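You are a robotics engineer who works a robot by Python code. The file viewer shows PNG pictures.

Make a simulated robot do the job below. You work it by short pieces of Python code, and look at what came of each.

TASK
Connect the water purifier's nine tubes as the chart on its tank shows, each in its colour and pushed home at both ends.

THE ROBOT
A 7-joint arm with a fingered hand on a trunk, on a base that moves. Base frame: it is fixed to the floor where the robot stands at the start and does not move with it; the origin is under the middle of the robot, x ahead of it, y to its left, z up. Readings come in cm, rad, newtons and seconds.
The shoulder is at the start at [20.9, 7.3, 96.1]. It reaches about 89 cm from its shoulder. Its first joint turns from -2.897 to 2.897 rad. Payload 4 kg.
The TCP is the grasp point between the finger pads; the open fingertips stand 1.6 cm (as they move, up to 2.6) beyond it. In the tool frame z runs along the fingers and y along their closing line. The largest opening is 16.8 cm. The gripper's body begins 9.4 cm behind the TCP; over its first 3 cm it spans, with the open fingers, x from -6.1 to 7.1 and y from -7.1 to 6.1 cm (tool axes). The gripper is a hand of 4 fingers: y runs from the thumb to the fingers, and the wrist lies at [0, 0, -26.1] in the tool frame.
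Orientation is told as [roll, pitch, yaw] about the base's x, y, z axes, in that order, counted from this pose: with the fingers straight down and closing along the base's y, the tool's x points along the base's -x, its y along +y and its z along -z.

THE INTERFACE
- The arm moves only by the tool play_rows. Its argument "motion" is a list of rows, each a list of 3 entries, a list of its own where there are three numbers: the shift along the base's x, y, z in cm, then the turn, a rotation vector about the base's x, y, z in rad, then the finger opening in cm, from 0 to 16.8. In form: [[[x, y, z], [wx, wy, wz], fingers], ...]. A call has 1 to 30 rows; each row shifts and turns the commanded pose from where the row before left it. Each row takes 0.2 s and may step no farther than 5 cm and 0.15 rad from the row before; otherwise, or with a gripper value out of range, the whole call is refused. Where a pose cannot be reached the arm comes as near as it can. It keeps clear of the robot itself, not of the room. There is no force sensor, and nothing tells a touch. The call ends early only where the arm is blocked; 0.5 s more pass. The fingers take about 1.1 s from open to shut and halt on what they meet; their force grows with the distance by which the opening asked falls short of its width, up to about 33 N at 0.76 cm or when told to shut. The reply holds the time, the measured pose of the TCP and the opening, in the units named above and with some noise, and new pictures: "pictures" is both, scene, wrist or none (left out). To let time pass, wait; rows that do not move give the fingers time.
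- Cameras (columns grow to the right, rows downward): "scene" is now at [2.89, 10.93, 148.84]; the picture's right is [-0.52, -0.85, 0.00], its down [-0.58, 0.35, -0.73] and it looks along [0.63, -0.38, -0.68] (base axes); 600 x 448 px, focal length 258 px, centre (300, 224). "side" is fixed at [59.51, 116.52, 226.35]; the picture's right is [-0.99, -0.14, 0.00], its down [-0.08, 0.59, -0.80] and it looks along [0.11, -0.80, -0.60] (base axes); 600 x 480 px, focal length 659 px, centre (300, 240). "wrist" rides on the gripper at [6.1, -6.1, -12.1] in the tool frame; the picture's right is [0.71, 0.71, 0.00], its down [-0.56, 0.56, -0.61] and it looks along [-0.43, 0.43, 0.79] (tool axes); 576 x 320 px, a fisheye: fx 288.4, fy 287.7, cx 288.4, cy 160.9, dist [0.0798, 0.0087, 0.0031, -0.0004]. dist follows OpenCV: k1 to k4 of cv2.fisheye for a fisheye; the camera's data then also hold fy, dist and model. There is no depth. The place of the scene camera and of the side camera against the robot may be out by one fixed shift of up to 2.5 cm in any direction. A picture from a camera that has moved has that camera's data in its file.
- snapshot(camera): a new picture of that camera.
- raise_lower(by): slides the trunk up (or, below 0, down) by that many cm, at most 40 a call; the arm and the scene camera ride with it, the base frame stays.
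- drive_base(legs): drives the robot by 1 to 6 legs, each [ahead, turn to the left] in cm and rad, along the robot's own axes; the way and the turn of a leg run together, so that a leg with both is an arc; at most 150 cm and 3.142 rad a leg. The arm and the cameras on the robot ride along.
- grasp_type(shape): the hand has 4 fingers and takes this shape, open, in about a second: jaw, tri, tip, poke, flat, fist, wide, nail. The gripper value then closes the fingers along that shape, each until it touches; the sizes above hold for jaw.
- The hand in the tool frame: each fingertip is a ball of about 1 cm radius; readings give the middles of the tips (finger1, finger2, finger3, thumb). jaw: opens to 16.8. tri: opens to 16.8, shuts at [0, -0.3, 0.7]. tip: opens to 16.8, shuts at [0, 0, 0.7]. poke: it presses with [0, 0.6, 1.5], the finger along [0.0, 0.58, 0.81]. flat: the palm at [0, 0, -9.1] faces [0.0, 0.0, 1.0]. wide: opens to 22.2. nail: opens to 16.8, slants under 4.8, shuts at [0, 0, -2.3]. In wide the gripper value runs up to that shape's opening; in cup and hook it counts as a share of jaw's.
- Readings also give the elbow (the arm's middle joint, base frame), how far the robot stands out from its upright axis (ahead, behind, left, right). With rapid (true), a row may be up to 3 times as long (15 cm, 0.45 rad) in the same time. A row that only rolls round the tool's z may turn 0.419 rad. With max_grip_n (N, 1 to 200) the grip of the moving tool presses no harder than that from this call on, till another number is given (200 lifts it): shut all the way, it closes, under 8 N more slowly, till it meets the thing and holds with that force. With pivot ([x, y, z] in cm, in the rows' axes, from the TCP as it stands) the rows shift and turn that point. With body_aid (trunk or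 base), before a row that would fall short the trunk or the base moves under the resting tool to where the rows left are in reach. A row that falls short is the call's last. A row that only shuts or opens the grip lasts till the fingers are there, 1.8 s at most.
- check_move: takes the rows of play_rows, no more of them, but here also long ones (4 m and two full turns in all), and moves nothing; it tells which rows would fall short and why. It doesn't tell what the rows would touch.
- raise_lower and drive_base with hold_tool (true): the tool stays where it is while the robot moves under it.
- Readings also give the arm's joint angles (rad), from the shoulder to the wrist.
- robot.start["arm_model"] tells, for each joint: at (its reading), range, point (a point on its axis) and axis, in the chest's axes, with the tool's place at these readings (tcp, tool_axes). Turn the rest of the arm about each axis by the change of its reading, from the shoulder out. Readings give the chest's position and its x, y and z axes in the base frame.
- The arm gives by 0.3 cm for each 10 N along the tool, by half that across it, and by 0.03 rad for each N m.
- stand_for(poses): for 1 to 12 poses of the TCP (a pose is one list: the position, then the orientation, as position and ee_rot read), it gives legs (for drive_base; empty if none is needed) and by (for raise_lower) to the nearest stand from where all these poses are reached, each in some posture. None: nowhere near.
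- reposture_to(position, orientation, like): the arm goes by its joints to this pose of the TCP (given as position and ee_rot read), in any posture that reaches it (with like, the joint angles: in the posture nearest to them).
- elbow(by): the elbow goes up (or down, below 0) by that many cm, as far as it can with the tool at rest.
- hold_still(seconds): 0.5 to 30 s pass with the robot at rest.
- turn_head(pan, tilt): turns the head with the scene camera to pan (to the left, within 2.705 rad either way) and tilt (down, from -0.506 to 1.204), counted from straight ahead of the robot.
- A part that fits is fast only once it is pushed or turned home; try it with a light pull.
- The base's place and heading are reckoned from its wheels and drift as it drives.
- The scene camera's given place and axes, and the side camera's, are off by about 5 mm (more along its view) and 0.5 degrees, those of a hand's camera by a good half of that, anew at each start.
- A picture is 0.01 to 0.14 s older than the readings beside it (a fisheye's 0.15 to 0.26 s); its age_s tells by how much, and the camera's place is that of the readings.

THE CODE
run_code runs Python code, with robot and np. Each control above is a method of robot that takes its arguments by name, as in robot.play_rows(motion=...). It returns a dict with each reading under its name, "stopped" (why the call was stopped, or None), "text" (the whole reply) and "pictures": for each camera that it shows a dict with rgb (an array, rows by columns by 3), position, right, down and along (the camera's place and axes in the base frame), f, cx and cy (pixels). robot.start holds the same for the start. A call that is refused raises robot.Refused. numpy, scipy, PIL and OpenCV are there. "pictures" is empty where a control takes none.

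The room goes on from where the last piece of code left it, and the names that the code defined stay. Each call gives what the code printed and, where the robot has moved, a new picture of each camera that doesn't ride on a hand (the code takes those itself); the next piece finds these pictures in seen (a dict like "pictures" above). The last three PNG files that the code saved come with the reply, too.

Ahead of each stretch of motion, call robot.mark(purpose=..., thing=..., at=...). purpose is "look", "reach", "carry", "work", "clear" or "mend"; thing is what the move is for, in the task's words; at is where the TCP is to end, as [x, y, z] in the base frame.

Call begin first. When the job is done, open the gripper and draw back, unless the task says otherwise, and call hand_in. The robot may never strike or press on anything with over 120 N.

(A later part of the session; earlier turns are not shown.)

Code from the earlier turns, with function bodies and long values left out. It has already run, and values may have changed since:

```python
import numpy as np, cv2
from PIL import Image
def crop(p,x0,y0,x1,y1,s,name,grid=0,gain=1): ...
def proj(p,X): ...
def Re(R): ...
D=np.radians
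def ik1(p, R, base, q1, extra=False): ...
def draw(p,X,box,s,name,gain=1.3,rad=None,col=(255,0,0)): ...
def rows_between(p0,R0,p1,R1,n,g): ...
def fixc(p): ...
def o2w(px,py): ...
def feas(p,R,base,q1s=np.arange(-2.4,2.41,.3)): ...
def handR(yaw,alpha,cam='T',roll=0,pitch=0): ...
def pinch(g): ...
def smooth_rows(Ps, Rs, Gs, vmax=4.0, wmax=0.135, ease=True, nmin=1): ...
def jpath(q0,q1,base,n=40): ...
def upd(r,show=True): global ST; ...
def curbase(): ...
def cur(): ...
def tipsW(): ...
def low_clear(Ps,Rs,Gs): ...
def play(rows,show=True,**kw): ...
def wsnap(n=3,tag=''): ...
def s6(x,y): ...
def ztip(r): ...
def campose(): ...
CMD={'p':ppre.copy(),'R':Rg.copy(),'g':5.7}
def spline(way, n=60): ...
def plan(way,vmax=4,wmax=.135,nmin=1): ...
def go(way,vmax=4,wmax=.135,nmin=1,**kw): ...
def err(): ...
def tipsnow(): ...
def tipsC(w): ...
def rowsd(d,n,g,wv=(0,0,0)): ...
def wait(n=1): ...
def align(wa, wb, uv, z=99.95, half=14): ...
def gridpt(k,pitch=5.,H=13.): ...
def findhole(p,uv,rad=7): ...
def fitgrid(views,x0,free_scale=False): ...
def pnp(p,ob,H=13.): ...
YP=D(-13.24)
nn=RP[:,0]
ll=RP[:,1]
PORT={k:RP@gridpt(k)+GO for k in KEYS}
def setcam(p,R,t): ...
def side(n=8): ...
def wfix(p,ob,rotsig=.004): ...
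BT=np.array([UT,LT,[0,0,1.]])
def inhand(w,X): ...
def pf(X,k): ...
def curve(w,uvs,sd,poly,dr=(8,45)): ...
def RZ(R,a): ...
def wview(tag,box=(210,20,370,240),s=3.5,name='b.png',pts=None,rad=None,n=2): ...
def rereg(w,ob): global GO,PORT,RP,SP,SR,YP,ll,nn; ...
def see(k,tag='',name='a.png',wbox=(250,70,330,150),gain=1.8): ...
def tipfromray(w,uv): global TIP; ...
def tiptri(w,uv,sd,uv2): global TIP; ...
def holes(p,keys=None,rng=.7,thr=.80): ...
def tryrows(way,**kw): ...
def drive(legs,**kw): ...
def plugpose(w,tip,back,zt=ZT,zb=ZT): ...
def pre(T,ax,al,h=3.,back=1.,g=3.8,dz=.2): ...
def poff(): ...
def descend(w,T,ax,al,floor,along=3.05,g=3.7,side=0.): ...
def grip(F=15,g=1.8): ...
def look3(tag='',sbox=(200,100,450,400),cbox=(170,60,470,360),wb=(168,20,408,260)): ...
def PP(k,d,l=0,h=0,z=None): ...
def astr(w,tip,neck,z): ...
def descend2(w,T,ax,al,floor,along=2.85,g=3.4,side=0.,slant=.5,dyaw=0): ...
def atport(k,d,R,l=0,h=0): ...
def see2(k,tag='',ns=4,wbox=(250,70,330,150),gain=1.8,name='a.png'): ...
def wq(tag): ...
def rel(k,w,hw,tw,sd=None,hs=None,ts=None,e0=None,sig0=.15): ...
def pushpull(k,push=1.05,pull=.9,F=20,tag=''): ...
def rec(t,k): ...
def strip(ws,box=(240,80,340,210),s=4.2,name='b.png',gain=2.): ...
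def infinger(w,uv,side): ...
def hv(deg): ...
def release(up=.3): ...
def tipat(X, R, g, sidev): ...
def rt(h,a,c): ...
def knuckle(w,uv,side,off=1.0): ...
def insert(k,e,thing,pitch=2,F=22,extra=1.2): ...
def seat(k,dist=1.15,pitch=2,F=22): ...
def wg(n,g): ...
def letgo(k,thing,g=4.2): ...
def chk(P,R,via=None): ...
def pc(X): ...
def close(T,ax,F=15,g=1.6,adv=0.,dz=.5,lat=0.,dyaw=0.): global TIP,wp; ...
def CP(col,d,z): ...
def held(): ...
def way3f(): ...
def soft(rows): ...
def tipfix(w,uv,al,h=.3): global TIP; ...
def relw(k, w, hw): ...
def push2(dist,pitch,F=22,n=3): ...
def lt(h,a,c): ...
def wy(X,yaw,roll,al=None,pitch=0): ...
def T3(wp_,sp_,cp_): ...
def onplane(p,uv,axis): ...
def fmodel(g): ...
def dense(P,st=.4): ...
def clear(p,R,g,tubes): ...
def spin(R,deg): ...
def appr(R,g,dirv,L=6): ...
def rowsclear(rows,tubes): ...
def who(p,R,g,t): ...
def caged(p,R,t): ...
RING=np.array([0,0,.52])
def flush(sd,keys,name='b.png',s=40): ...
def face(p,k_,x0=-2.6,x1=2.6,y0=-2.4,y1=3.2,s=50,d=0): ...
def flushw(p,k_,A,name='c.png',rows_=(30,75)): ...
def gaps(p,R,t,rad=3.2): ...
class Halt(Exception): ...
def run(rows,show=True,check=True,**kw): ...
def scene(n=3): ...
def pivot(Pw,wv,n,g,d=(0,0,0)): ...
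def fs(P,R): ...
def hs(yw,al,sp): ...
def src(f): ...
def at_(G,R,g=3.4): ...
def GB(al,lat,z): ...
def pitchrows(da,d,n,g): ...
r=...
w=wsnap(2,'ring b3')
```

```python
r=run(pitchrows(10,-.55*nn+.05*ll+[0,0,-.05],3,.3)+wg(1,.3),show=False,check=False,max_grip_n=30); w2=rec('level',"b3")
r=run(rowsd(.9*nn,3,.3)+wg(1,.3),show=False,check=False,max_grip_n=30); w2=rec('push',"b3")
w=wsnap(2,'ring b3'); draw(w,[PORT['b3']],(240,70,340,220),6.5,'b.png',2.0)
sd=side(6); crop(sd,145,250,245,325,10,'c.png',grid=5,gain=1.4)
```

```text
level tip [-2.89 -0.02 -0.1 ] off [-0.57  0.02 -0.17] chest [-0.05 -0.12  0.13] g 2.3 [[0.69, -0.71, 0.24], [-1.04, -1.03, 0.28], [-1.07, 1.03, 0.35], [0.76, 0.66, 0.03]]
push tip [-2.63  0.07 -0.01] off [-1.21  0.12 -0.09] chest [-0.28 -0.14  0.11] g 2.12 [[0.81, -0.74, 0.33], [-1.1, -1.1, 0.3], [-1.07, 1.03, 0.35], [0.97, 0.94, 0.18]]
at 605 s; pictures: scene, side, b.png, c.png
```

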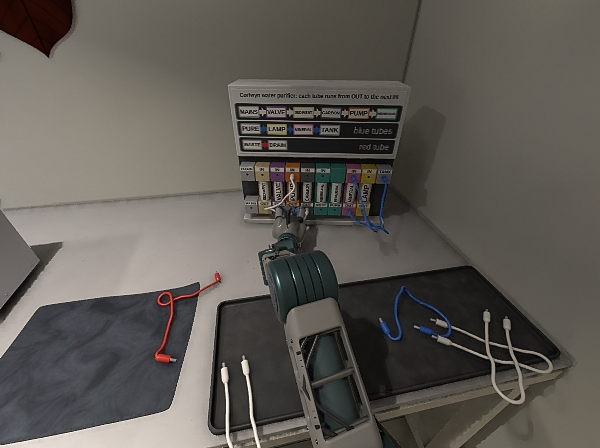

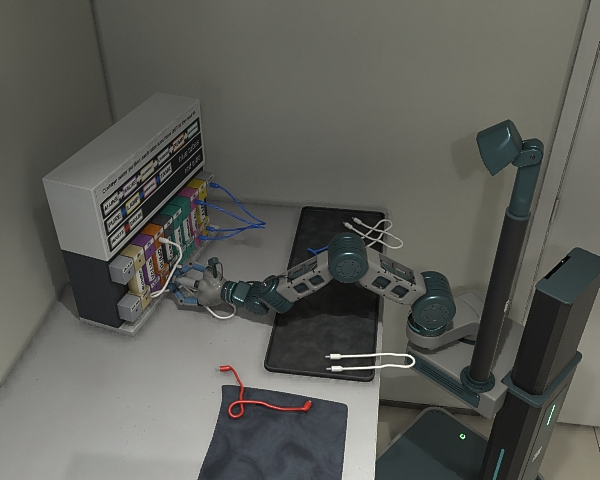

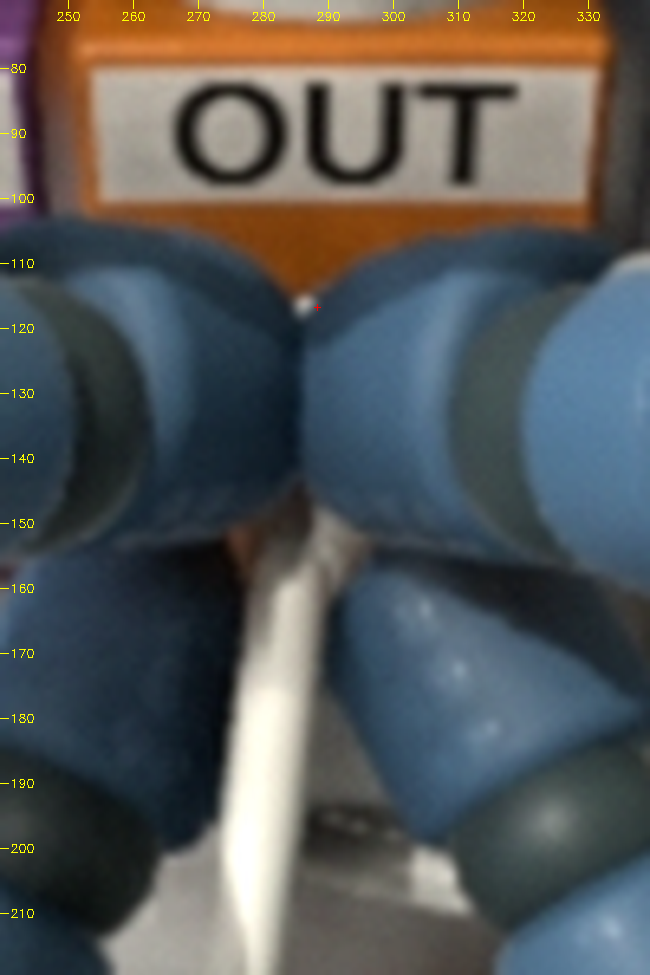

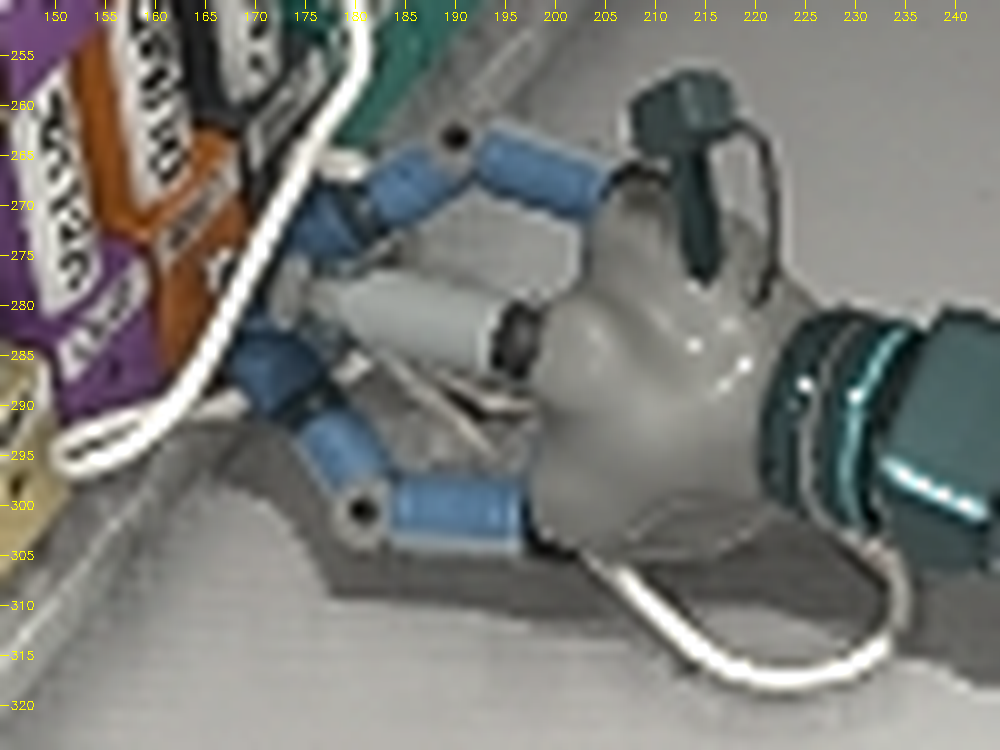

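```python
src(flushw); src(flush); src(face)
ob=holes(w,['b0','b1','b2','b5','b6']); print(ob)
wf=wfix(w,ob) if len(ob)>=2 else w
for gap in (0,.25,.5,.75): print(gap,proj(wf,PP('b3',gap,h=.65)).round(1),proj(w,PP('b3',gap,h=.65)).round(1),proj(wf,PP('b3',gap+2.75,h=.3)).round(1))
print(proj(wf,PP('b3',0,h=.31)))
crop(w,0,0,576,320,1.8,'b.png',grid=20,gain=1.5)
sd=side(10); draw(sd,[PORT['b3'],PORT['b4']],(158,258,186,284),32,'c.png',1.4)
```

```text
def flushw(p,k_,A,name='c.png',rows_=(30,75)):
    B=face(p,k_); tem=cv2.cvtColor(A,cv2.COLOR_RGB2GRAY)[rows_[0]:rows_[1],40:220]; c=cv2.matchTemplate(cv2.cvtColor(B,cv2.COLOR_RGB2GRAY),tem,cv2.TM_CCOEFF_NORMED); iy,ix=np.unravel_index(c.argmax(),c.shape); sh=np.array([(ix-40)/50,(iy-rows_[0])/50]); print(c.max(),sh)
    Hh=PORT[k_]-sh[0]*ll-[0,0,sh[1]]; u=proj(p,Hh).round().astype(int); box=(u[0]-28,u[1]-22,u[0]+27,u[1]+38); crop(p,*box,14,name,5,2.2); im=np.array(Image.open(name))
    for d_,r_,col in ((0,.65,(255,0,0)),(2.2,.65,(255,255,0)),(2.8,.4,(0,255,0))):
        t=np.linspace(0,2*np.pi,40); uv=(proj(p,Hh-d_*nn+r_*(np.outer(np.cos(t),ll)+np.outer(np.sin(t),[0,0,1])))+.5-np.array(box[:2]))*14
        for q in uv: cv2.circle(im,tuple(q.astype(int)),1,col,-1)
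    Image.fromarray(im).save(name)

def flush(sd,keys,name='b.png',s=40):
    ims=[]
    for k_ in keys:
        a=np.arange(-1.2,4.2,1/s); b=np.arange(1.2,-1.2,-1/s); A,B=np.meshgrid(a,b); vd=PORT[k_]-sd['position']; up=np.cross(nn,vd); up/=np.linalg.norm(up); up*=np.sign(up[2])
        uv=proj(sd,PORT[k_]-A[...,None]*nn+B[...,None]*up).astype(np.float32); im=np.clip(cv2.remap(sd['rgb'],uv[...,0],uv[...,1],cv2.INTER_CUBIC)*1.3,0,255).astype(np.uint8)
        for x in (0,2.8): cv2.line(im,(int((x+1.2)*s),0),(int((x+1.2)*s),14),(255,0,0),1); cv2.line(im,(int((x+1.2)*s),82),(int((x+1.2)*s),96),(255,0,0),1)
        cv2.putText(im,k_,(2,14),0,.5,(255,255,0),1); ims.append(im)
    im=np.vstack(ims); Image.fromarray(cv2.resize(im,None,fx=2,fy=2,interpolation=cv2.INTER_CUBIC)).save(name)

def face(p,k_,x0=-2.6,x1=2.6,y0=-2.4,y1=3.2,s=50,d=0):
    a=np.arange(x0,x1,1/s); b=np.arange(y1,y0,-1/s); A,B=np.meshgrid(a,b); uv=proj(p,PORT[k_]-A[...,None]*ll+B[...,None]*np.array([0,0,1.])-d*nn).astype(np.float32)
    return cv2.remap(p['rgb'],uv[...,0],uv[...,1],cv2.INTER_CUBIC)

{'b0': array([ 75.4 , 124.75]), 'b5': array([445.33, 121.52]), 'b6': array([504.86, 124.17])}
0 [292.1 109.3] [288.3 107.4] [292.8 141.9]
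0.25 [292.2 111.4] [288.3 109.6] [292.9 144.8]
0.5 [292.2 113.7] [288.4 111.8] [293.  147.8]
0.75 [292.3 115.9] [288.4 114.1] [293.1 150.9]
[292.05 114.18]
at 605 s; pictures: b.png, c.png
```

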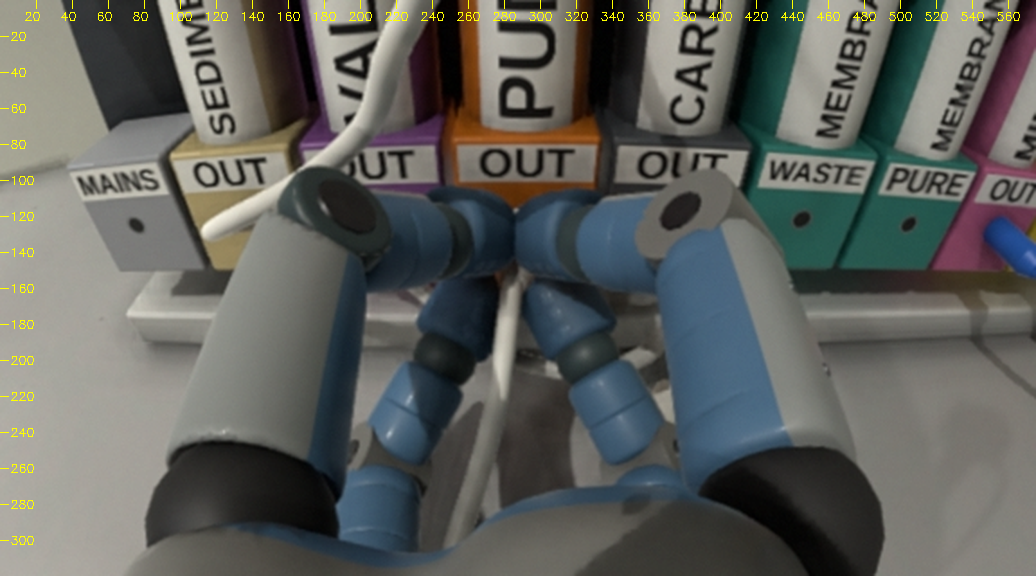

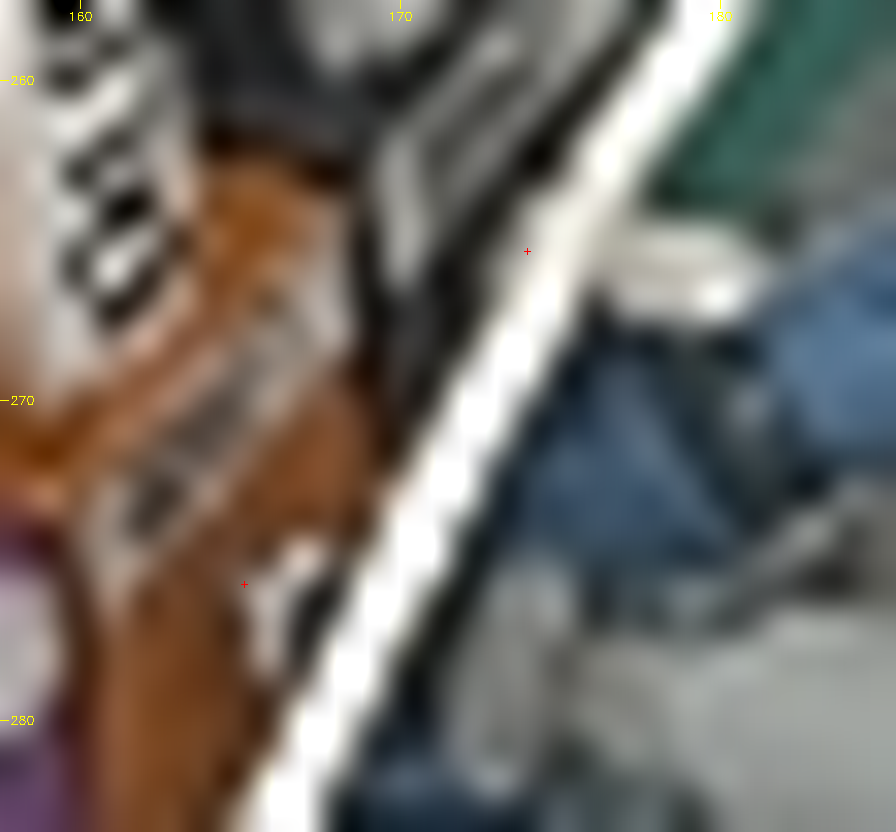

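```python
r=run(rowsd(-.8*nn-.2*ll,2,.3)+rowsd(-.17*ll+[0,0,-.1],1,.3)+wg(1,.3),show=False,check=False,max_grip_n=30); w2=rec('eased',"b3")
r=run(rowsd(.9*nn,3,.3)+wg(1,.3),show=False,check=False,max_grip_n=30); w2=rec('push',"b3")
w=wsnap(2,'ring b3'); ob=holes(w,['b0','b1','b2','b5','b6']); wf=wfix(w,ob); print('ring true',pf(wf['pt']+wf['Rt']@RING,'b3'))
draw(wf,[PP('b3',0,h=.65),PP('b3',2.75,h=.3)],(250,90,330,180),10,'b.png',2.0)
sd=side(8); draw(sd,[PORT['b3'],PORT['b4']],(158,258,186,284),32,'c.png',1.4)
```

```text
eased tip [-2.7  -0.15 -0.04] off [-0.48  0.26 -0.02] chest [-0.03  0.   -0.04] g 2.11 [[0.81, -0.74, 0.33], [-0.98, -1.02, 0.42], [-0.97, 1.0, 0.38], [0.86, 0.83, 0.23]]
push tip [-2.51  0.   -0.13] off [-1.19  0.41 -0.11] chest [-0.25 -0.01  0.08] g 2.12 [[0.81, -0.74, 0.33], [-0.98, -1.02, 0.42], [-0.96, 1.0, 0.25], [0.76, 0.75, 0.19]]
ring true [-2.6   0.13  0.01]
at 608 s; pictures: scene, side, b.png, c.png
```

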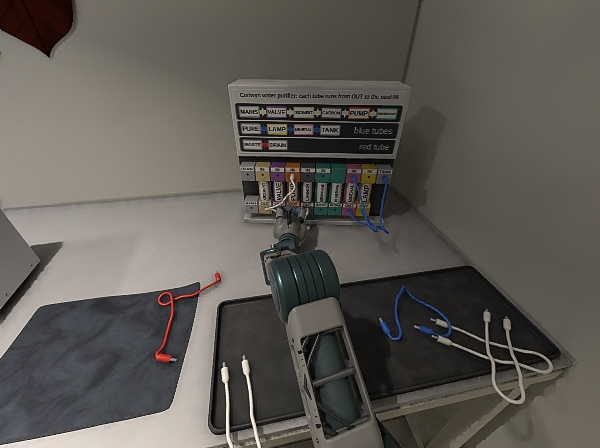

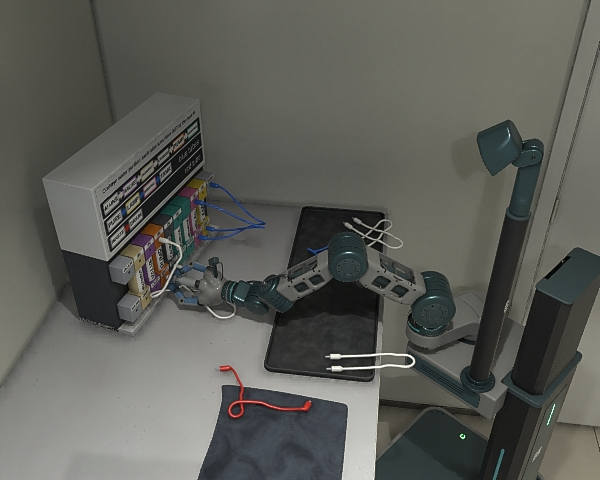

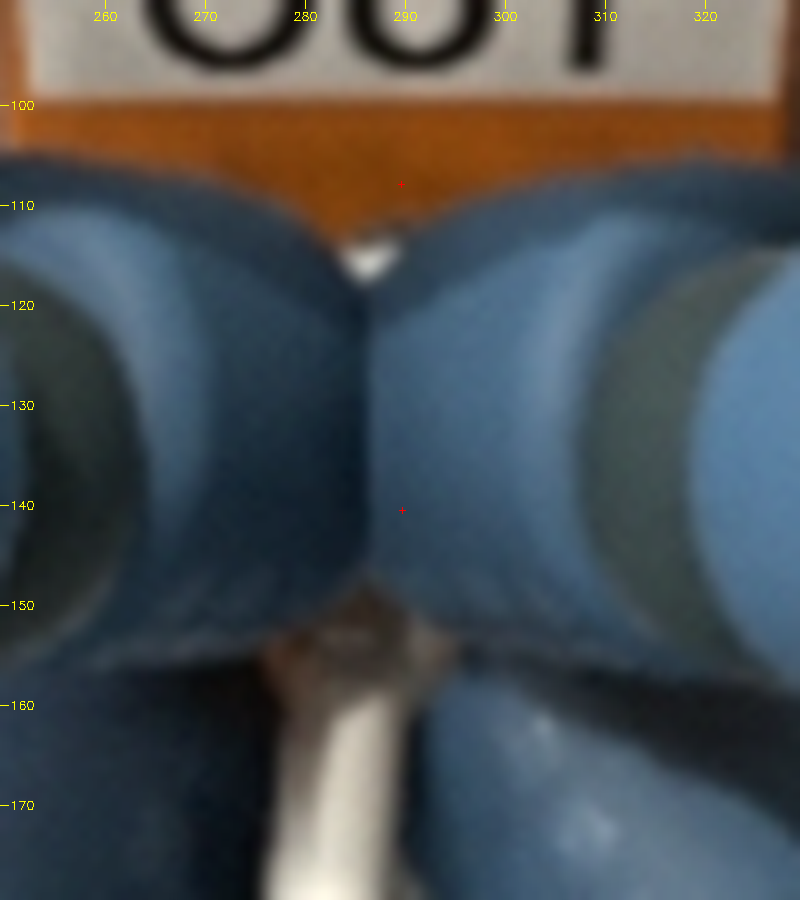

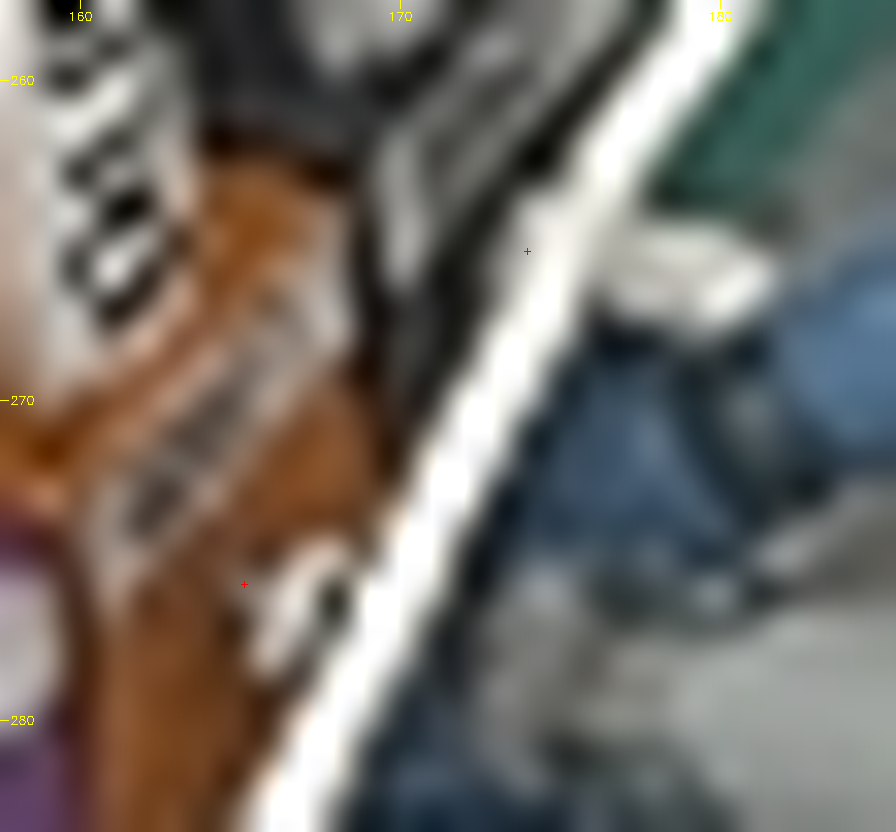

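```python
print(np.degrees(np.arctan2(w['Rt'][1,2],w['Rt'][0,2])),np.degrees(np.arcsin(-w['Rt'][2,2])),np.degrees(YP))
r=run(rowsd(-1.15*nn,2,.3)+rowsd(-.15*ll,1,.3)+wg(1,.3),show=False,check=False,max_grip_n=15); w2=rec('eased',"b3")
w=wsnap(2,'ring b3'); ob=holes(w,['b0','b1','b2','b5','b6']); wf=wfix(w,ob); print('ring true',pf(wf['pt']+wf['Rt']@RING,'b3'))
print(np.degrees(np.arctan2(w['Rt'][1,2],w['Rt'][0,2])),np.degrees(np.arcsin(-w['Rt'][2,2])))
draw(wf,[PP('b3',0,h=.65),PP('b3',3.3,h=0)],(250,90,330,180),10,'b.png',2.0)
crop(w,280,100,480,280,5,'a.png',grid=20,gain=1.8)
```

```text
-13.359849132298697 2.8207479248209744 -13.563859487387509
eased tip [-2.67 -0.22  0.04] off [-0.2   0.34  0.06] chest [ 0.07 -0.   -0.02] g 1.98 [[0.76, -0.84, 0.39], [-0.98, -1.02, 0.42], [-1.04, 1.05, 0.4], [0.88, 0.87, 0.23]]
ring true [-2.75 -0.04  0.03]
-13.400271074609499 2.44928392692628
at 609 s; pictures: scene, side, b.png, a.png
```

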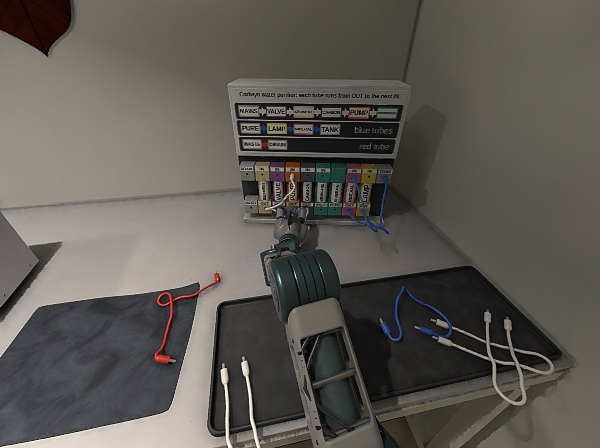

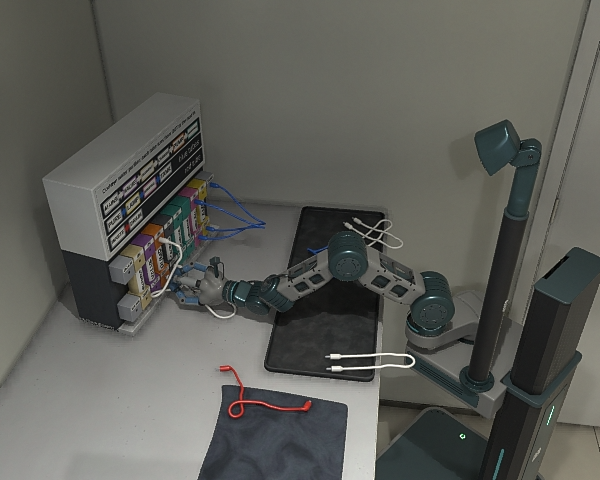

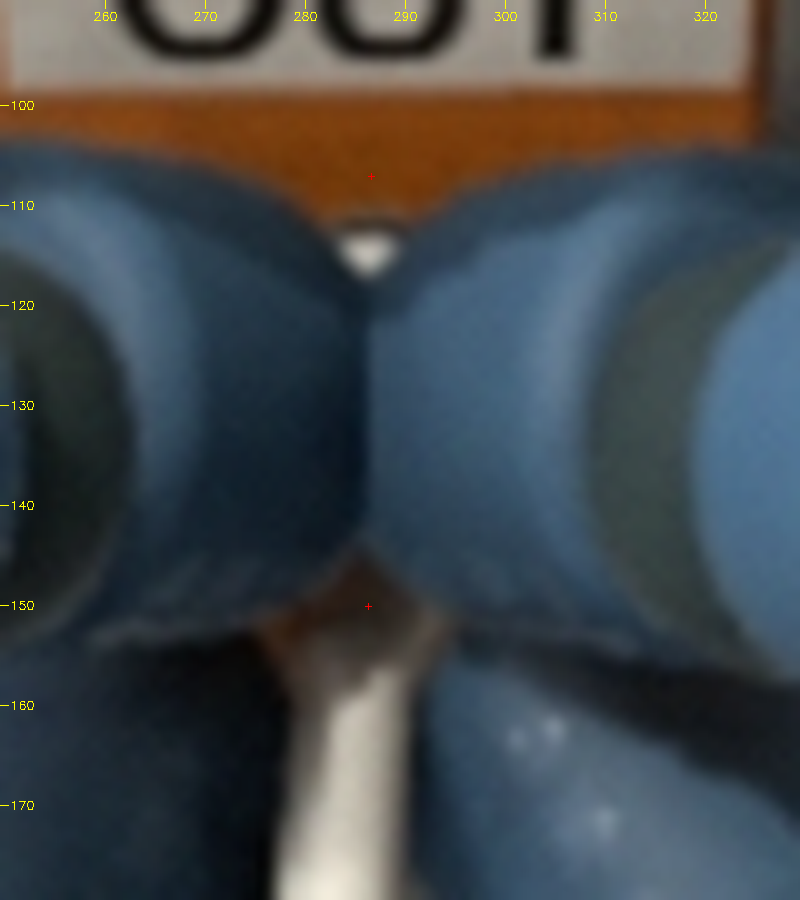

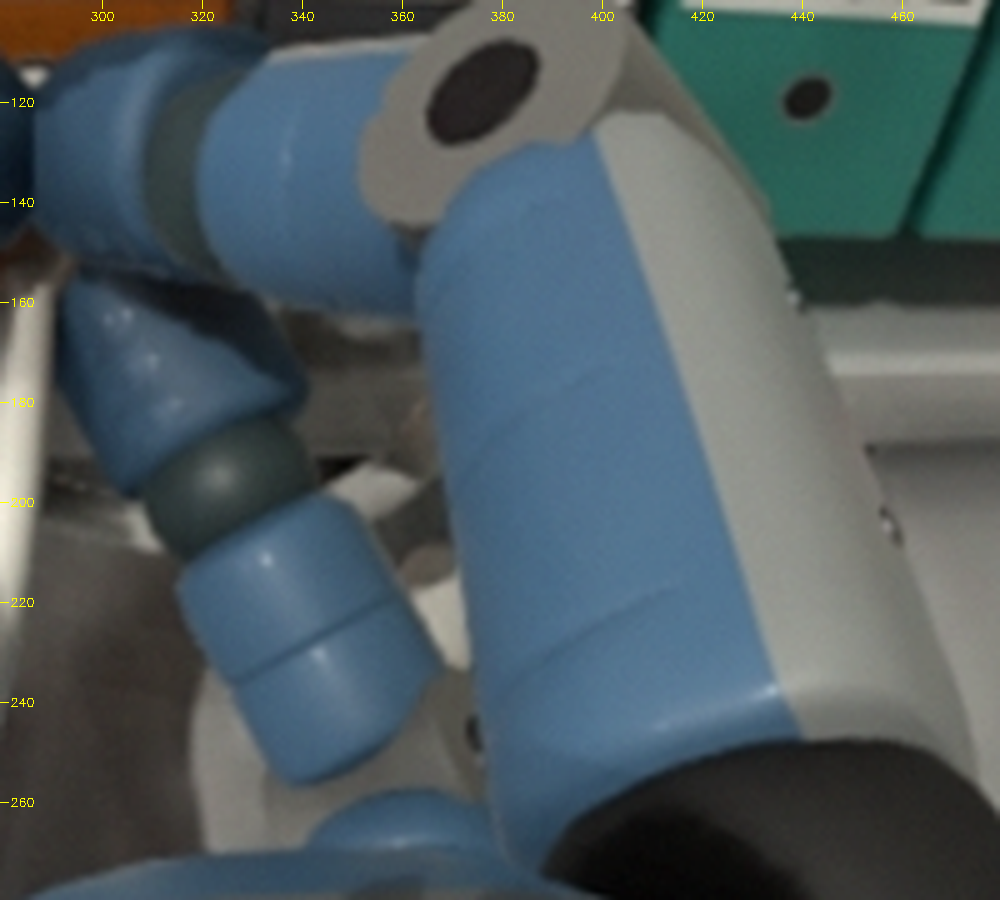

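```python
r=run(rowsd(.9*nn-.05*ll,3,.3)+wg(1,.3),show=False,check=False,max_grip_n=30); w2=rec('push',"b3")
if pf(w2['pt']+w2['Rt']@RING,'b3')[0]<-2.15:
    r=run(rowsd(.6*nn-.08*ll,2,.3)+wg(1,.3),show=False,check=False,max_grip_n=30); w2=rec('push',"b3")
w=wsnap(2,'ring b3'); ob=holes(w,['b0','b1','b2','b5','b6']); wf=wfix(w,ob); print('ring true',pf(wf['pt']+wf['Rt']@RING,'b3'))
draw(wf,[PP('b3',0,h=.65),PP('b3',2.8,h=.3)],(250,90,330,180),10,'b.png',2.0)
sd=side(8); draw(sd,[PORT['b3'],PORT['b4']],(158,258,186,284),32,'c.png',1.4)
```

```text
push tip [-2.67 -0.15 -0.14] off [-1.1   0.46 -0.12] chest [-0.14 -0.04 -0.16] g 2.03 [[0.77, -0.76, 0.26], [-0.98, -1.02, 0.42], [-0.95, 0.97, 0.4], [0.83, 0.76, 0.14]]
push tip [-2.58 -0.16 -0.29] off [-1.61  0.54 -0.26] chest [-0.32  0.01  0.04] g 2.07 [[0.77, -0.76, 0.26], [-0.98, -1.02, 0.42], [-0.95, 0.97, 0.4], [0.83, 0.76, 0.14]]
ring true [-2.58  0.03  0.02]
at 611 s; pictures: scene, side, b.png, c.png
```

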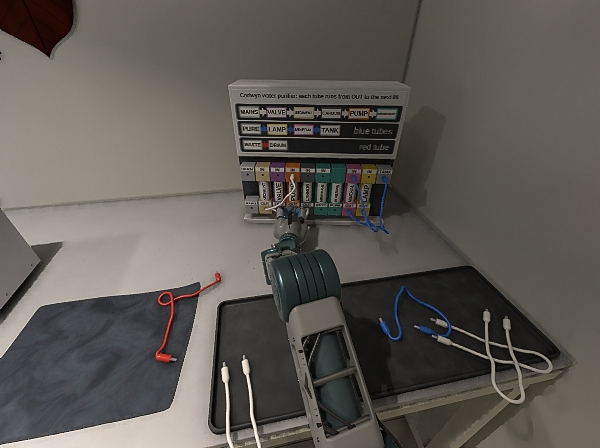

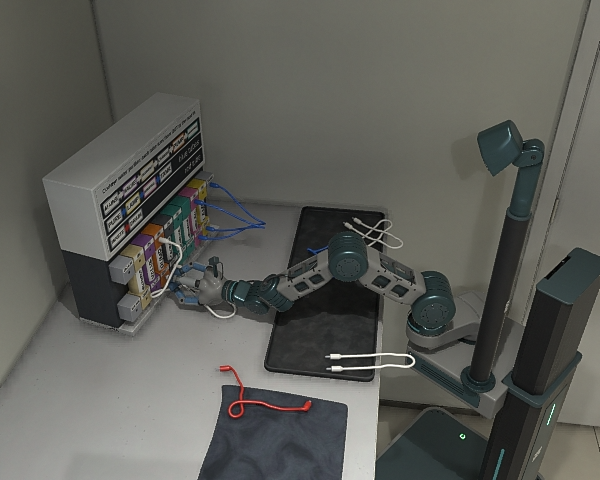

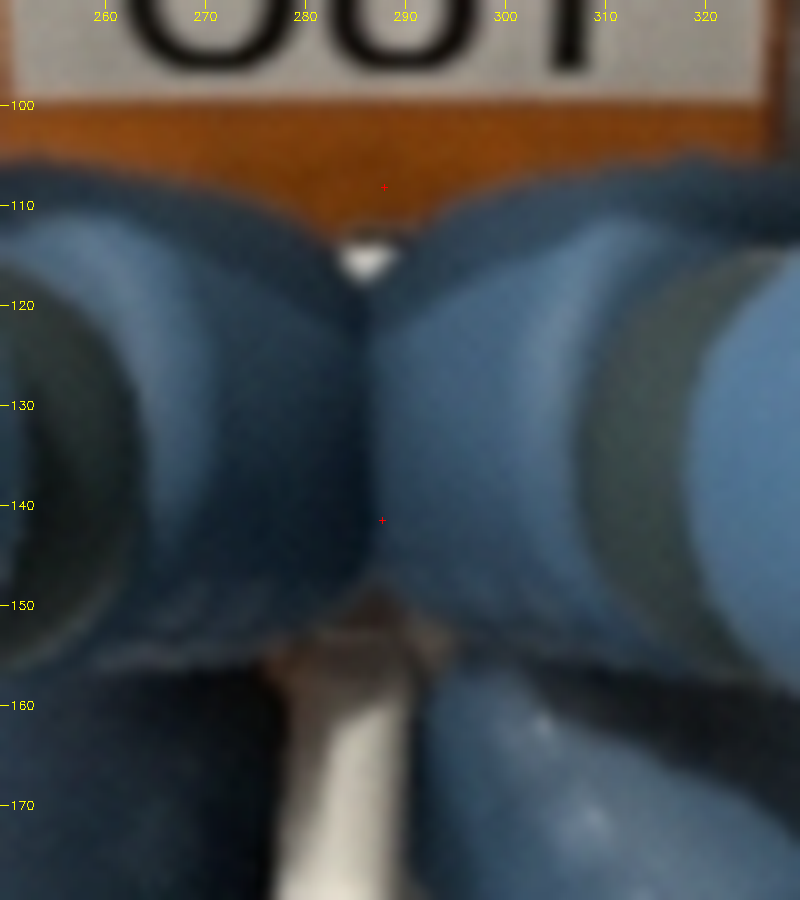

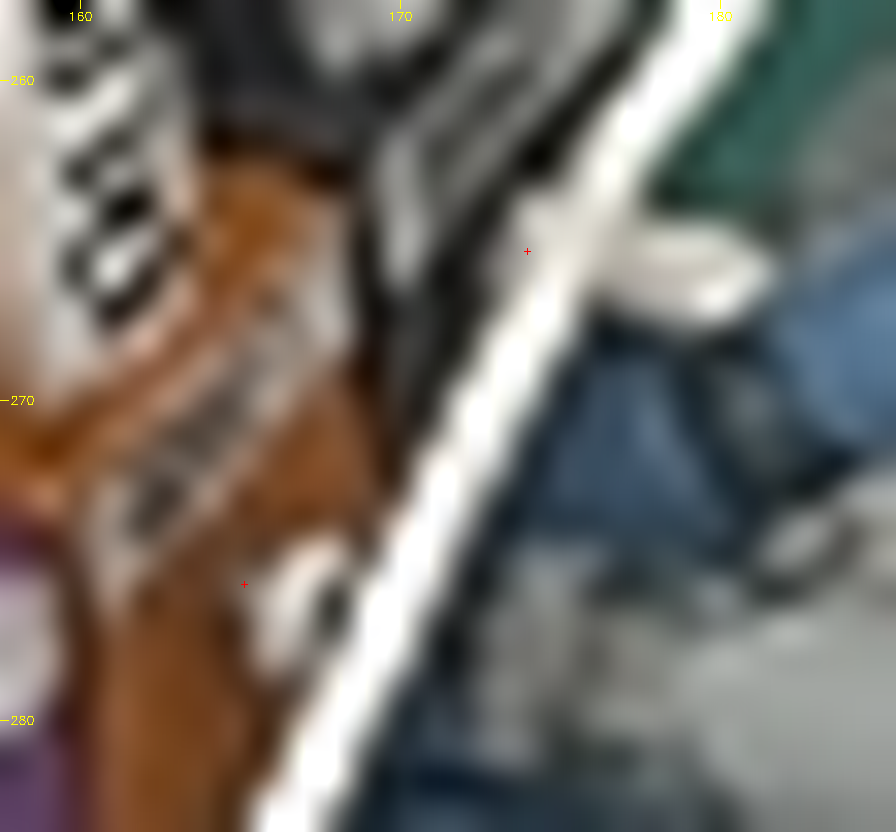

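```python
r=run(rowsd(-1.45*nn+.4*ll,3,.3)+wg(1,.3),show=False,check=False,max_grip_n=15); w2=rec('eased',"b3")
sc=scene(4); crop(sc,255,170,335,260,11,'a.png',grid=10,gain=1.4)
sd=side(12); crop(sd,150,250,300,325,7,'c.png',grid=10,gain=1.5)
w=wsnap(4,'ring b3'); crop(w,230,140,400,280,6,'b.png',grid=20,gain=2.2)
```

```text
eased tip [-2.67 -0.25 -0.03] off [-0.25  0.04 -0.01] chest [-0.05 -0.13 -0.08] g 1.95 [[0.8, -0.81, 0.33], [-0.98, -1.02, 0.42], [-1.05, 1.06, 0.39], [0.83, 0.8, 0.27]]
at 612 s; pictures: scene, side, a.png, c.png, b.png
```

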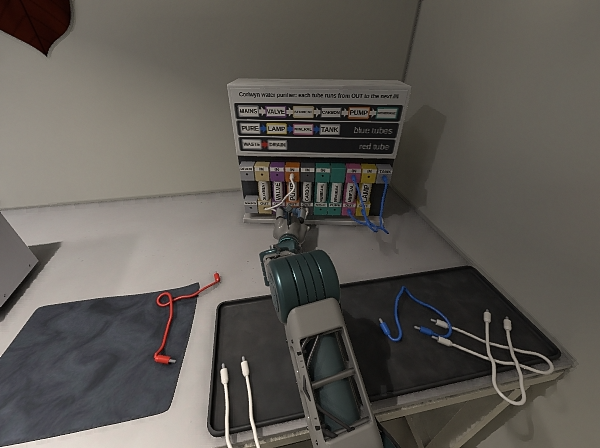

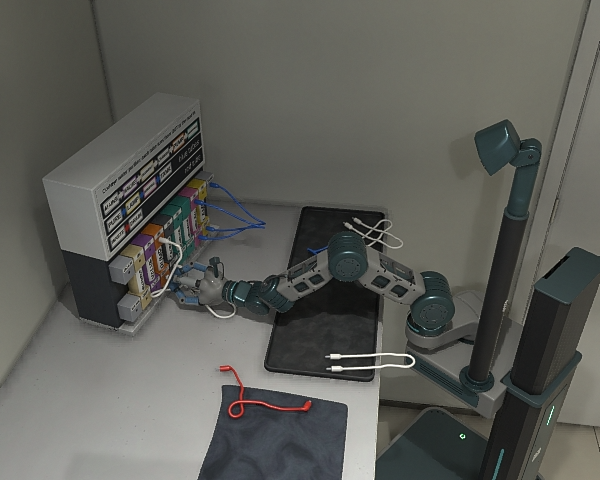

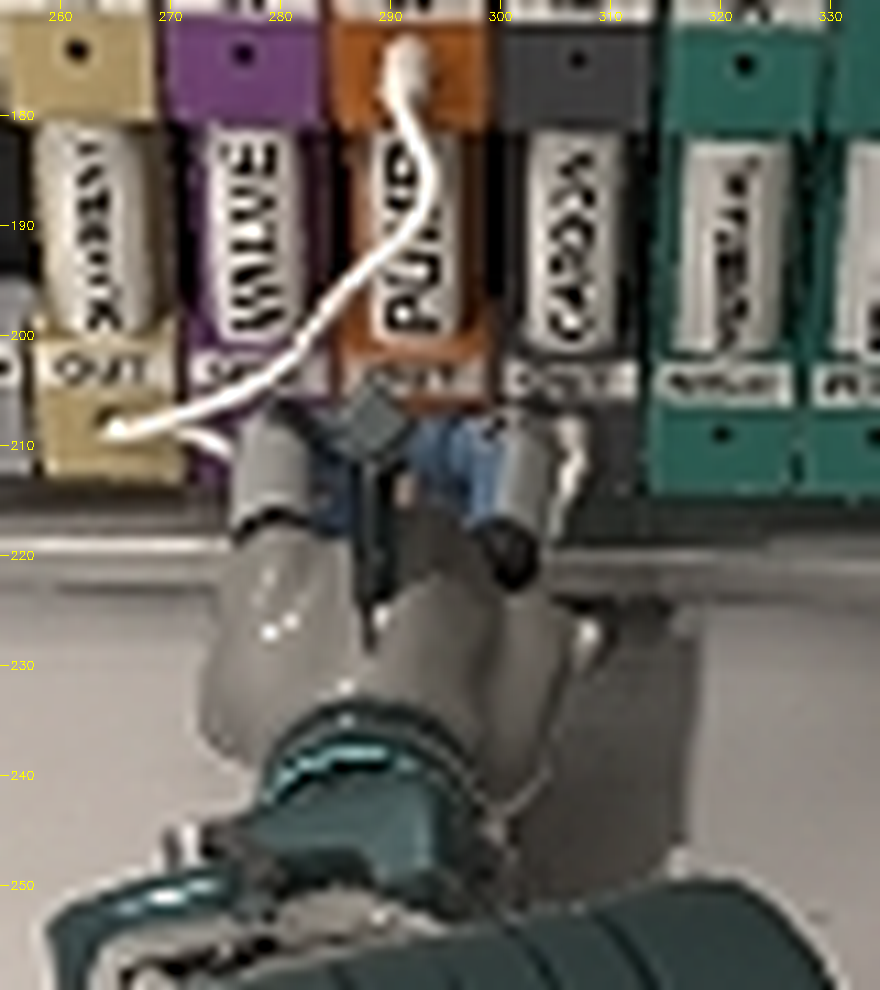

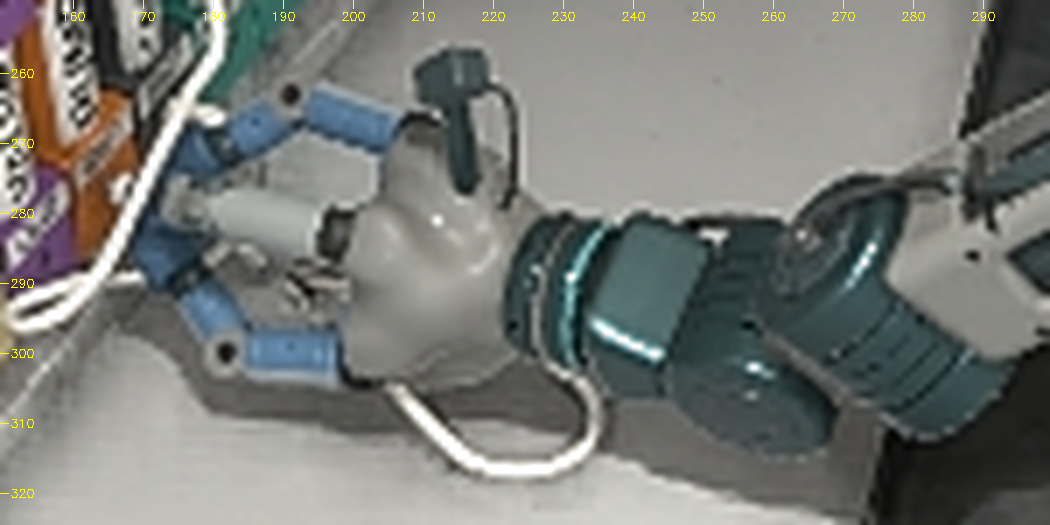

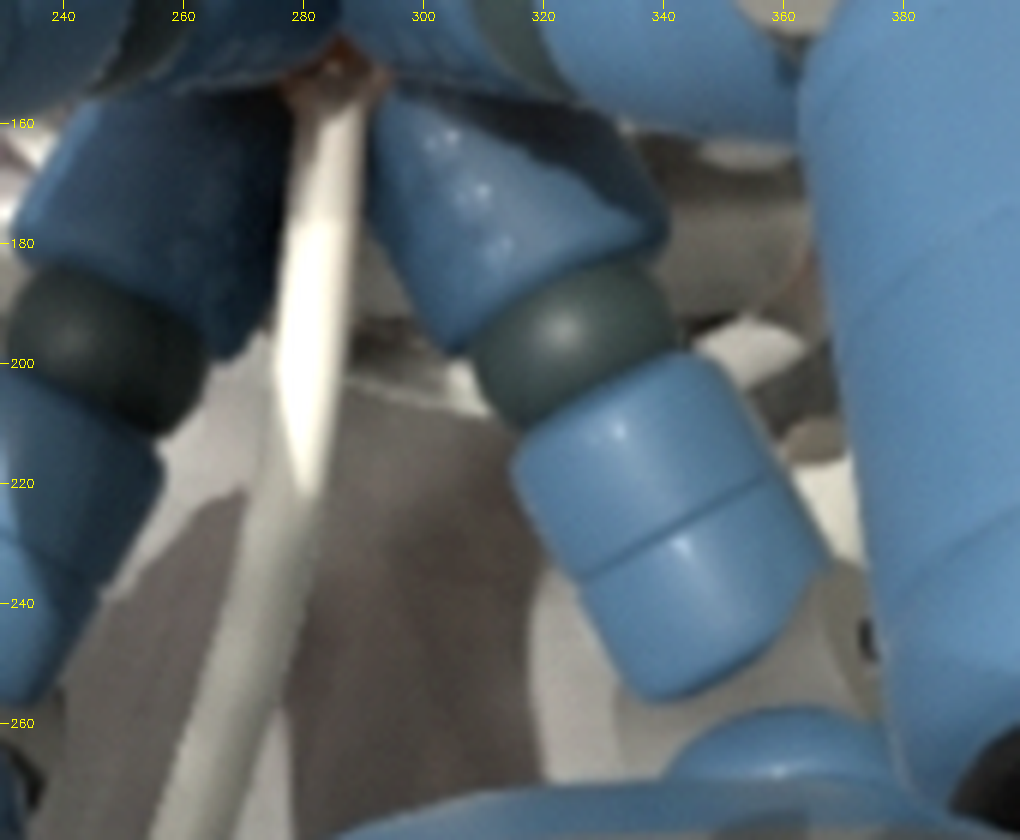

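```python
r=run(wg(1,3.4)+wg(1,3.4),show=False,check=False); print(r['gripper_width'])
r=run(pitchrows(2,.3*nn+.05*ll+[0,0,.05],2,3.4)+wg(2,3.4),show=False,check=False); w2=rec('open',"b3")
w=wsnap(3,'ring b3 open'); ob=holes(w,['b0','b1','b2','b5','b6']); wf=wfix(w,ob); print('ring true',pf(wf['pt']+wf['Rt']@RING,'b3'),ob)
box=(255,90,320,175); crop(wf,*box,12,'b.png',5,2.0); im=np.array(Image.open('b.png'))
for d_,r_,col in ((0,.31,(255,0,0)),(.6,.65,(0,255,255)),(2.8,.65,(255,255,0)),(3.35,.42,(0,255,0))):
    t=np.linspace(0,2*np.pi,40); uv=(proj(wf,PORT['b3']-d_*nn+r_*(np.outer(np.cos(t),ll)+np.outer(np.sin(t),[0,0,1])))+.5-np.array(box[:2]))*12
    for q in uv: cv2.circle(im,tuple(q.astype(int)),1,col,-1)
Image.fromarray(im).save('b.png')
sd=side(10); draw(sd,[PORT['b3'],PP('b3',3.35)],(158,264,186,290),32,'c.png',1.4)
```

```text
3.5
open tip [-2.16 -0.46 -0.07] off [-0.04 -0.22 -0.1 ] chest [-0.01 -0.14 -0.08] g 3.56 [[1.87, -1.94, 0.71], [-1.89, -1.83, 0.59], [-1.82, 1.82, 0.66], [1.88, 1.88, 0.64]]
ring true [-2.13 -0.27  0.15] {'b0': array([ 67.74, 130.85]), 'b6': array([502.45, 129.3 ])}
at 615 s; pictures: scene, side, b.png, c.png
```

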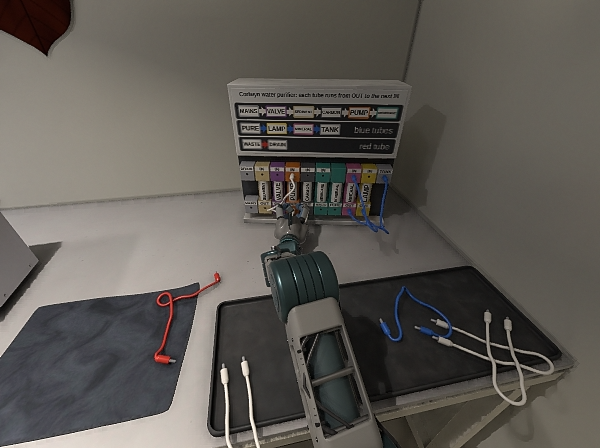

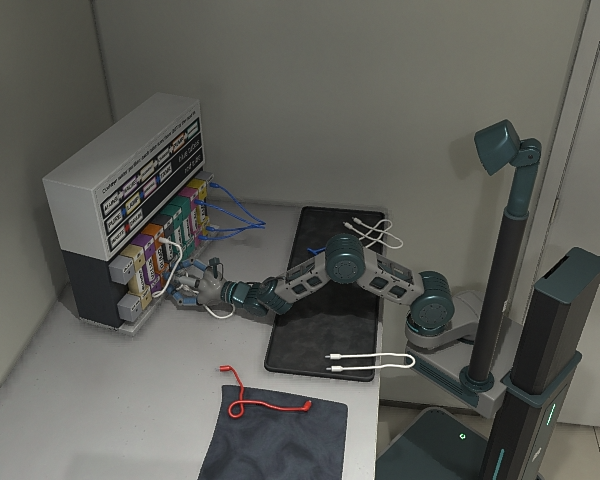

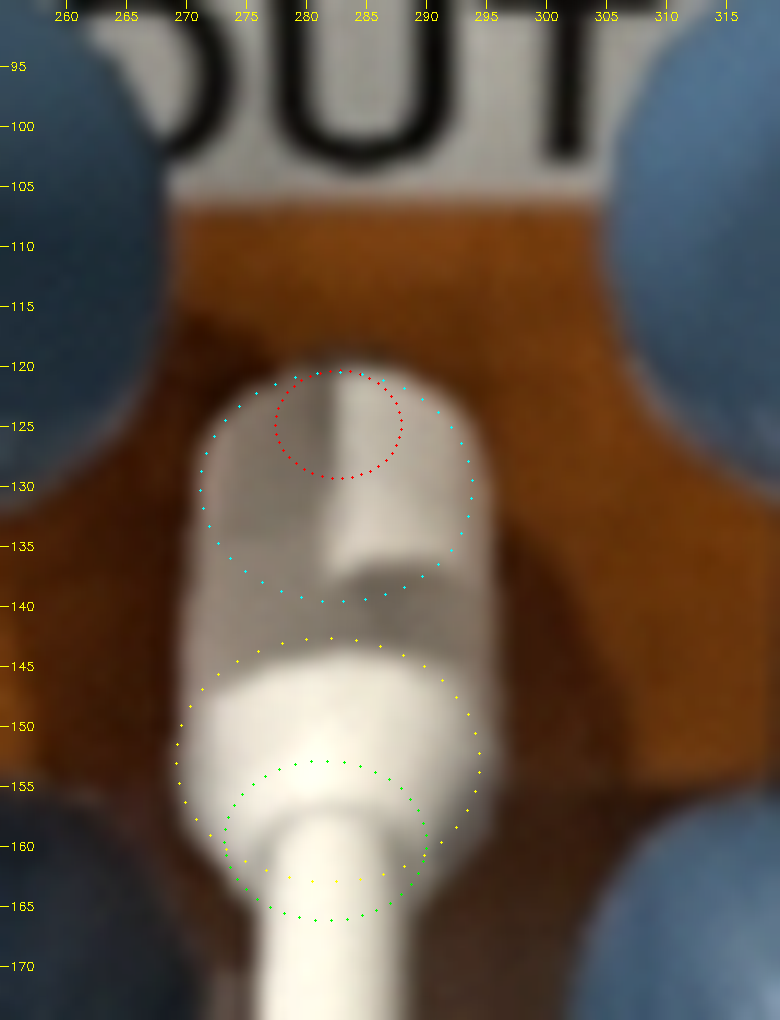

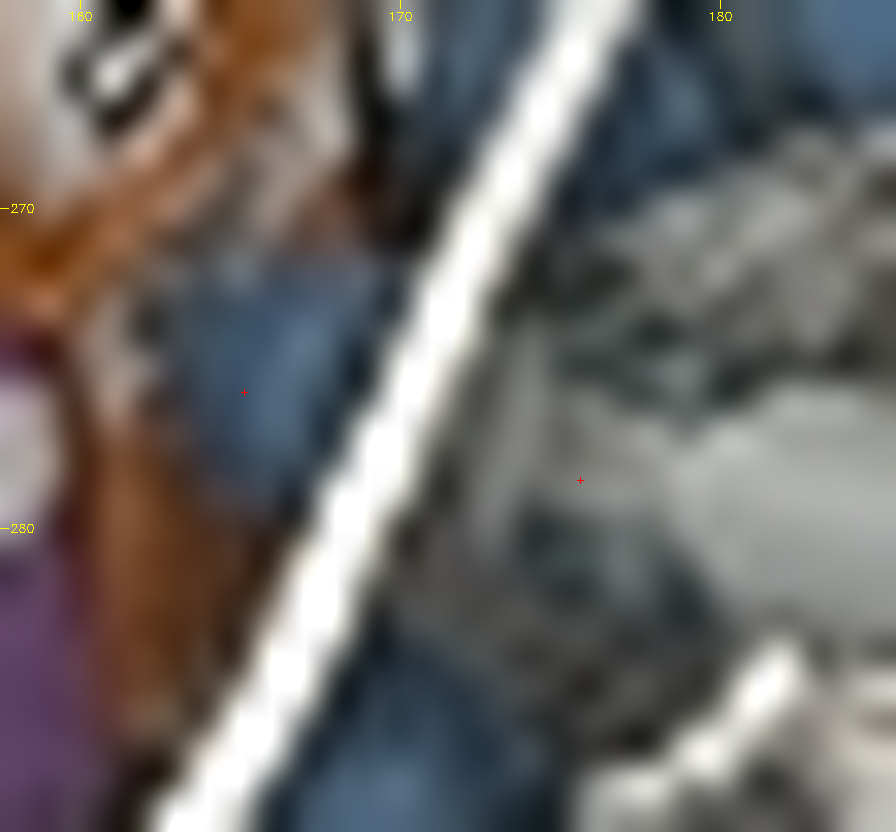

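```python
r=run(rowsd(.24*ll+[0,0,-.18],1,2.6)+wg(1,.3)+wg(2,.3),show=False,check=False,max_grip_n=12); w1=rec('grip','b3')
d0=pf(w1['pt']+w1['Rt']@RING,'b3')[0]
for i in range(3):
    r=run(rowsd((.6 if i==0 else .45)*nn-.06*ll,2,.3)+wg(1,.3),show=False,check=False,max_grip_n=30); w2=rec('push',"b3")
    d1=pf(w2['pt']+w2['Rt']@RING,'b3')[0]
    if d1-d0>.6: break
w=wsnap(2,'ring b3'); ob=holes(w,['b0','b1','b2','b5','b6']); wf=wfix(w,ob); print('ring true',pf(wf['pt']+wf['Rt']@RING,'b3'))
draw(wf,[PP('b3',0,h=.65),PP('b3',2.8,h=.3)],(250,90,330,180),10,'b.png',2.0)
```

```text
grip tip [-2.15 -0.17 -0.19] off [-0.03 -0.17 -0.04] chest [-0.01 -0.14 -0.08] g 2.68 [[0.91, -0.97, 0.27], [-0.91, -0.96, 0.32], [-1.07, 1.1, 0.29], [0.99, 1.06, 0.28]]
push tip [-1.99 -0.19 -0.29] off [-0.47 -0.12 -0.14] chest [-0.08 -0.26 -0.01] g 2.44 [[0.81, -0.86, 0.2], [-0.83, -0.81, 0.17], [-0.96, 1.06, 0.29], [1.01, 1.03, 0.17]]
push tip [-1.59 -0.29 -0.21] off [-0.52 -0.16 -0.06] chest [-0.05 -0.25 -0.01] g 2.45 [[0.81, -0.86, 0.2], [-0.83, -0.81, 0.17], [-0.96, 1.06, 0.29], [1.01, 1.03, 0.17]]
push tip [-1.55 -0.29 -0.18] off [-0.93 -0.11 -0.03] chest [-0.14 -0.02  0.1 ] g 2.49 [[0.81, -0.86, 0.2], [-0.83, -0.81, 0.17], [-0.94, 0.94, 0.29], [1.01, 1.03, 0.17]]
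ring true [-1.56 -0.07 -0.01]
at 618 s; pictures: scene, side, b.png
```

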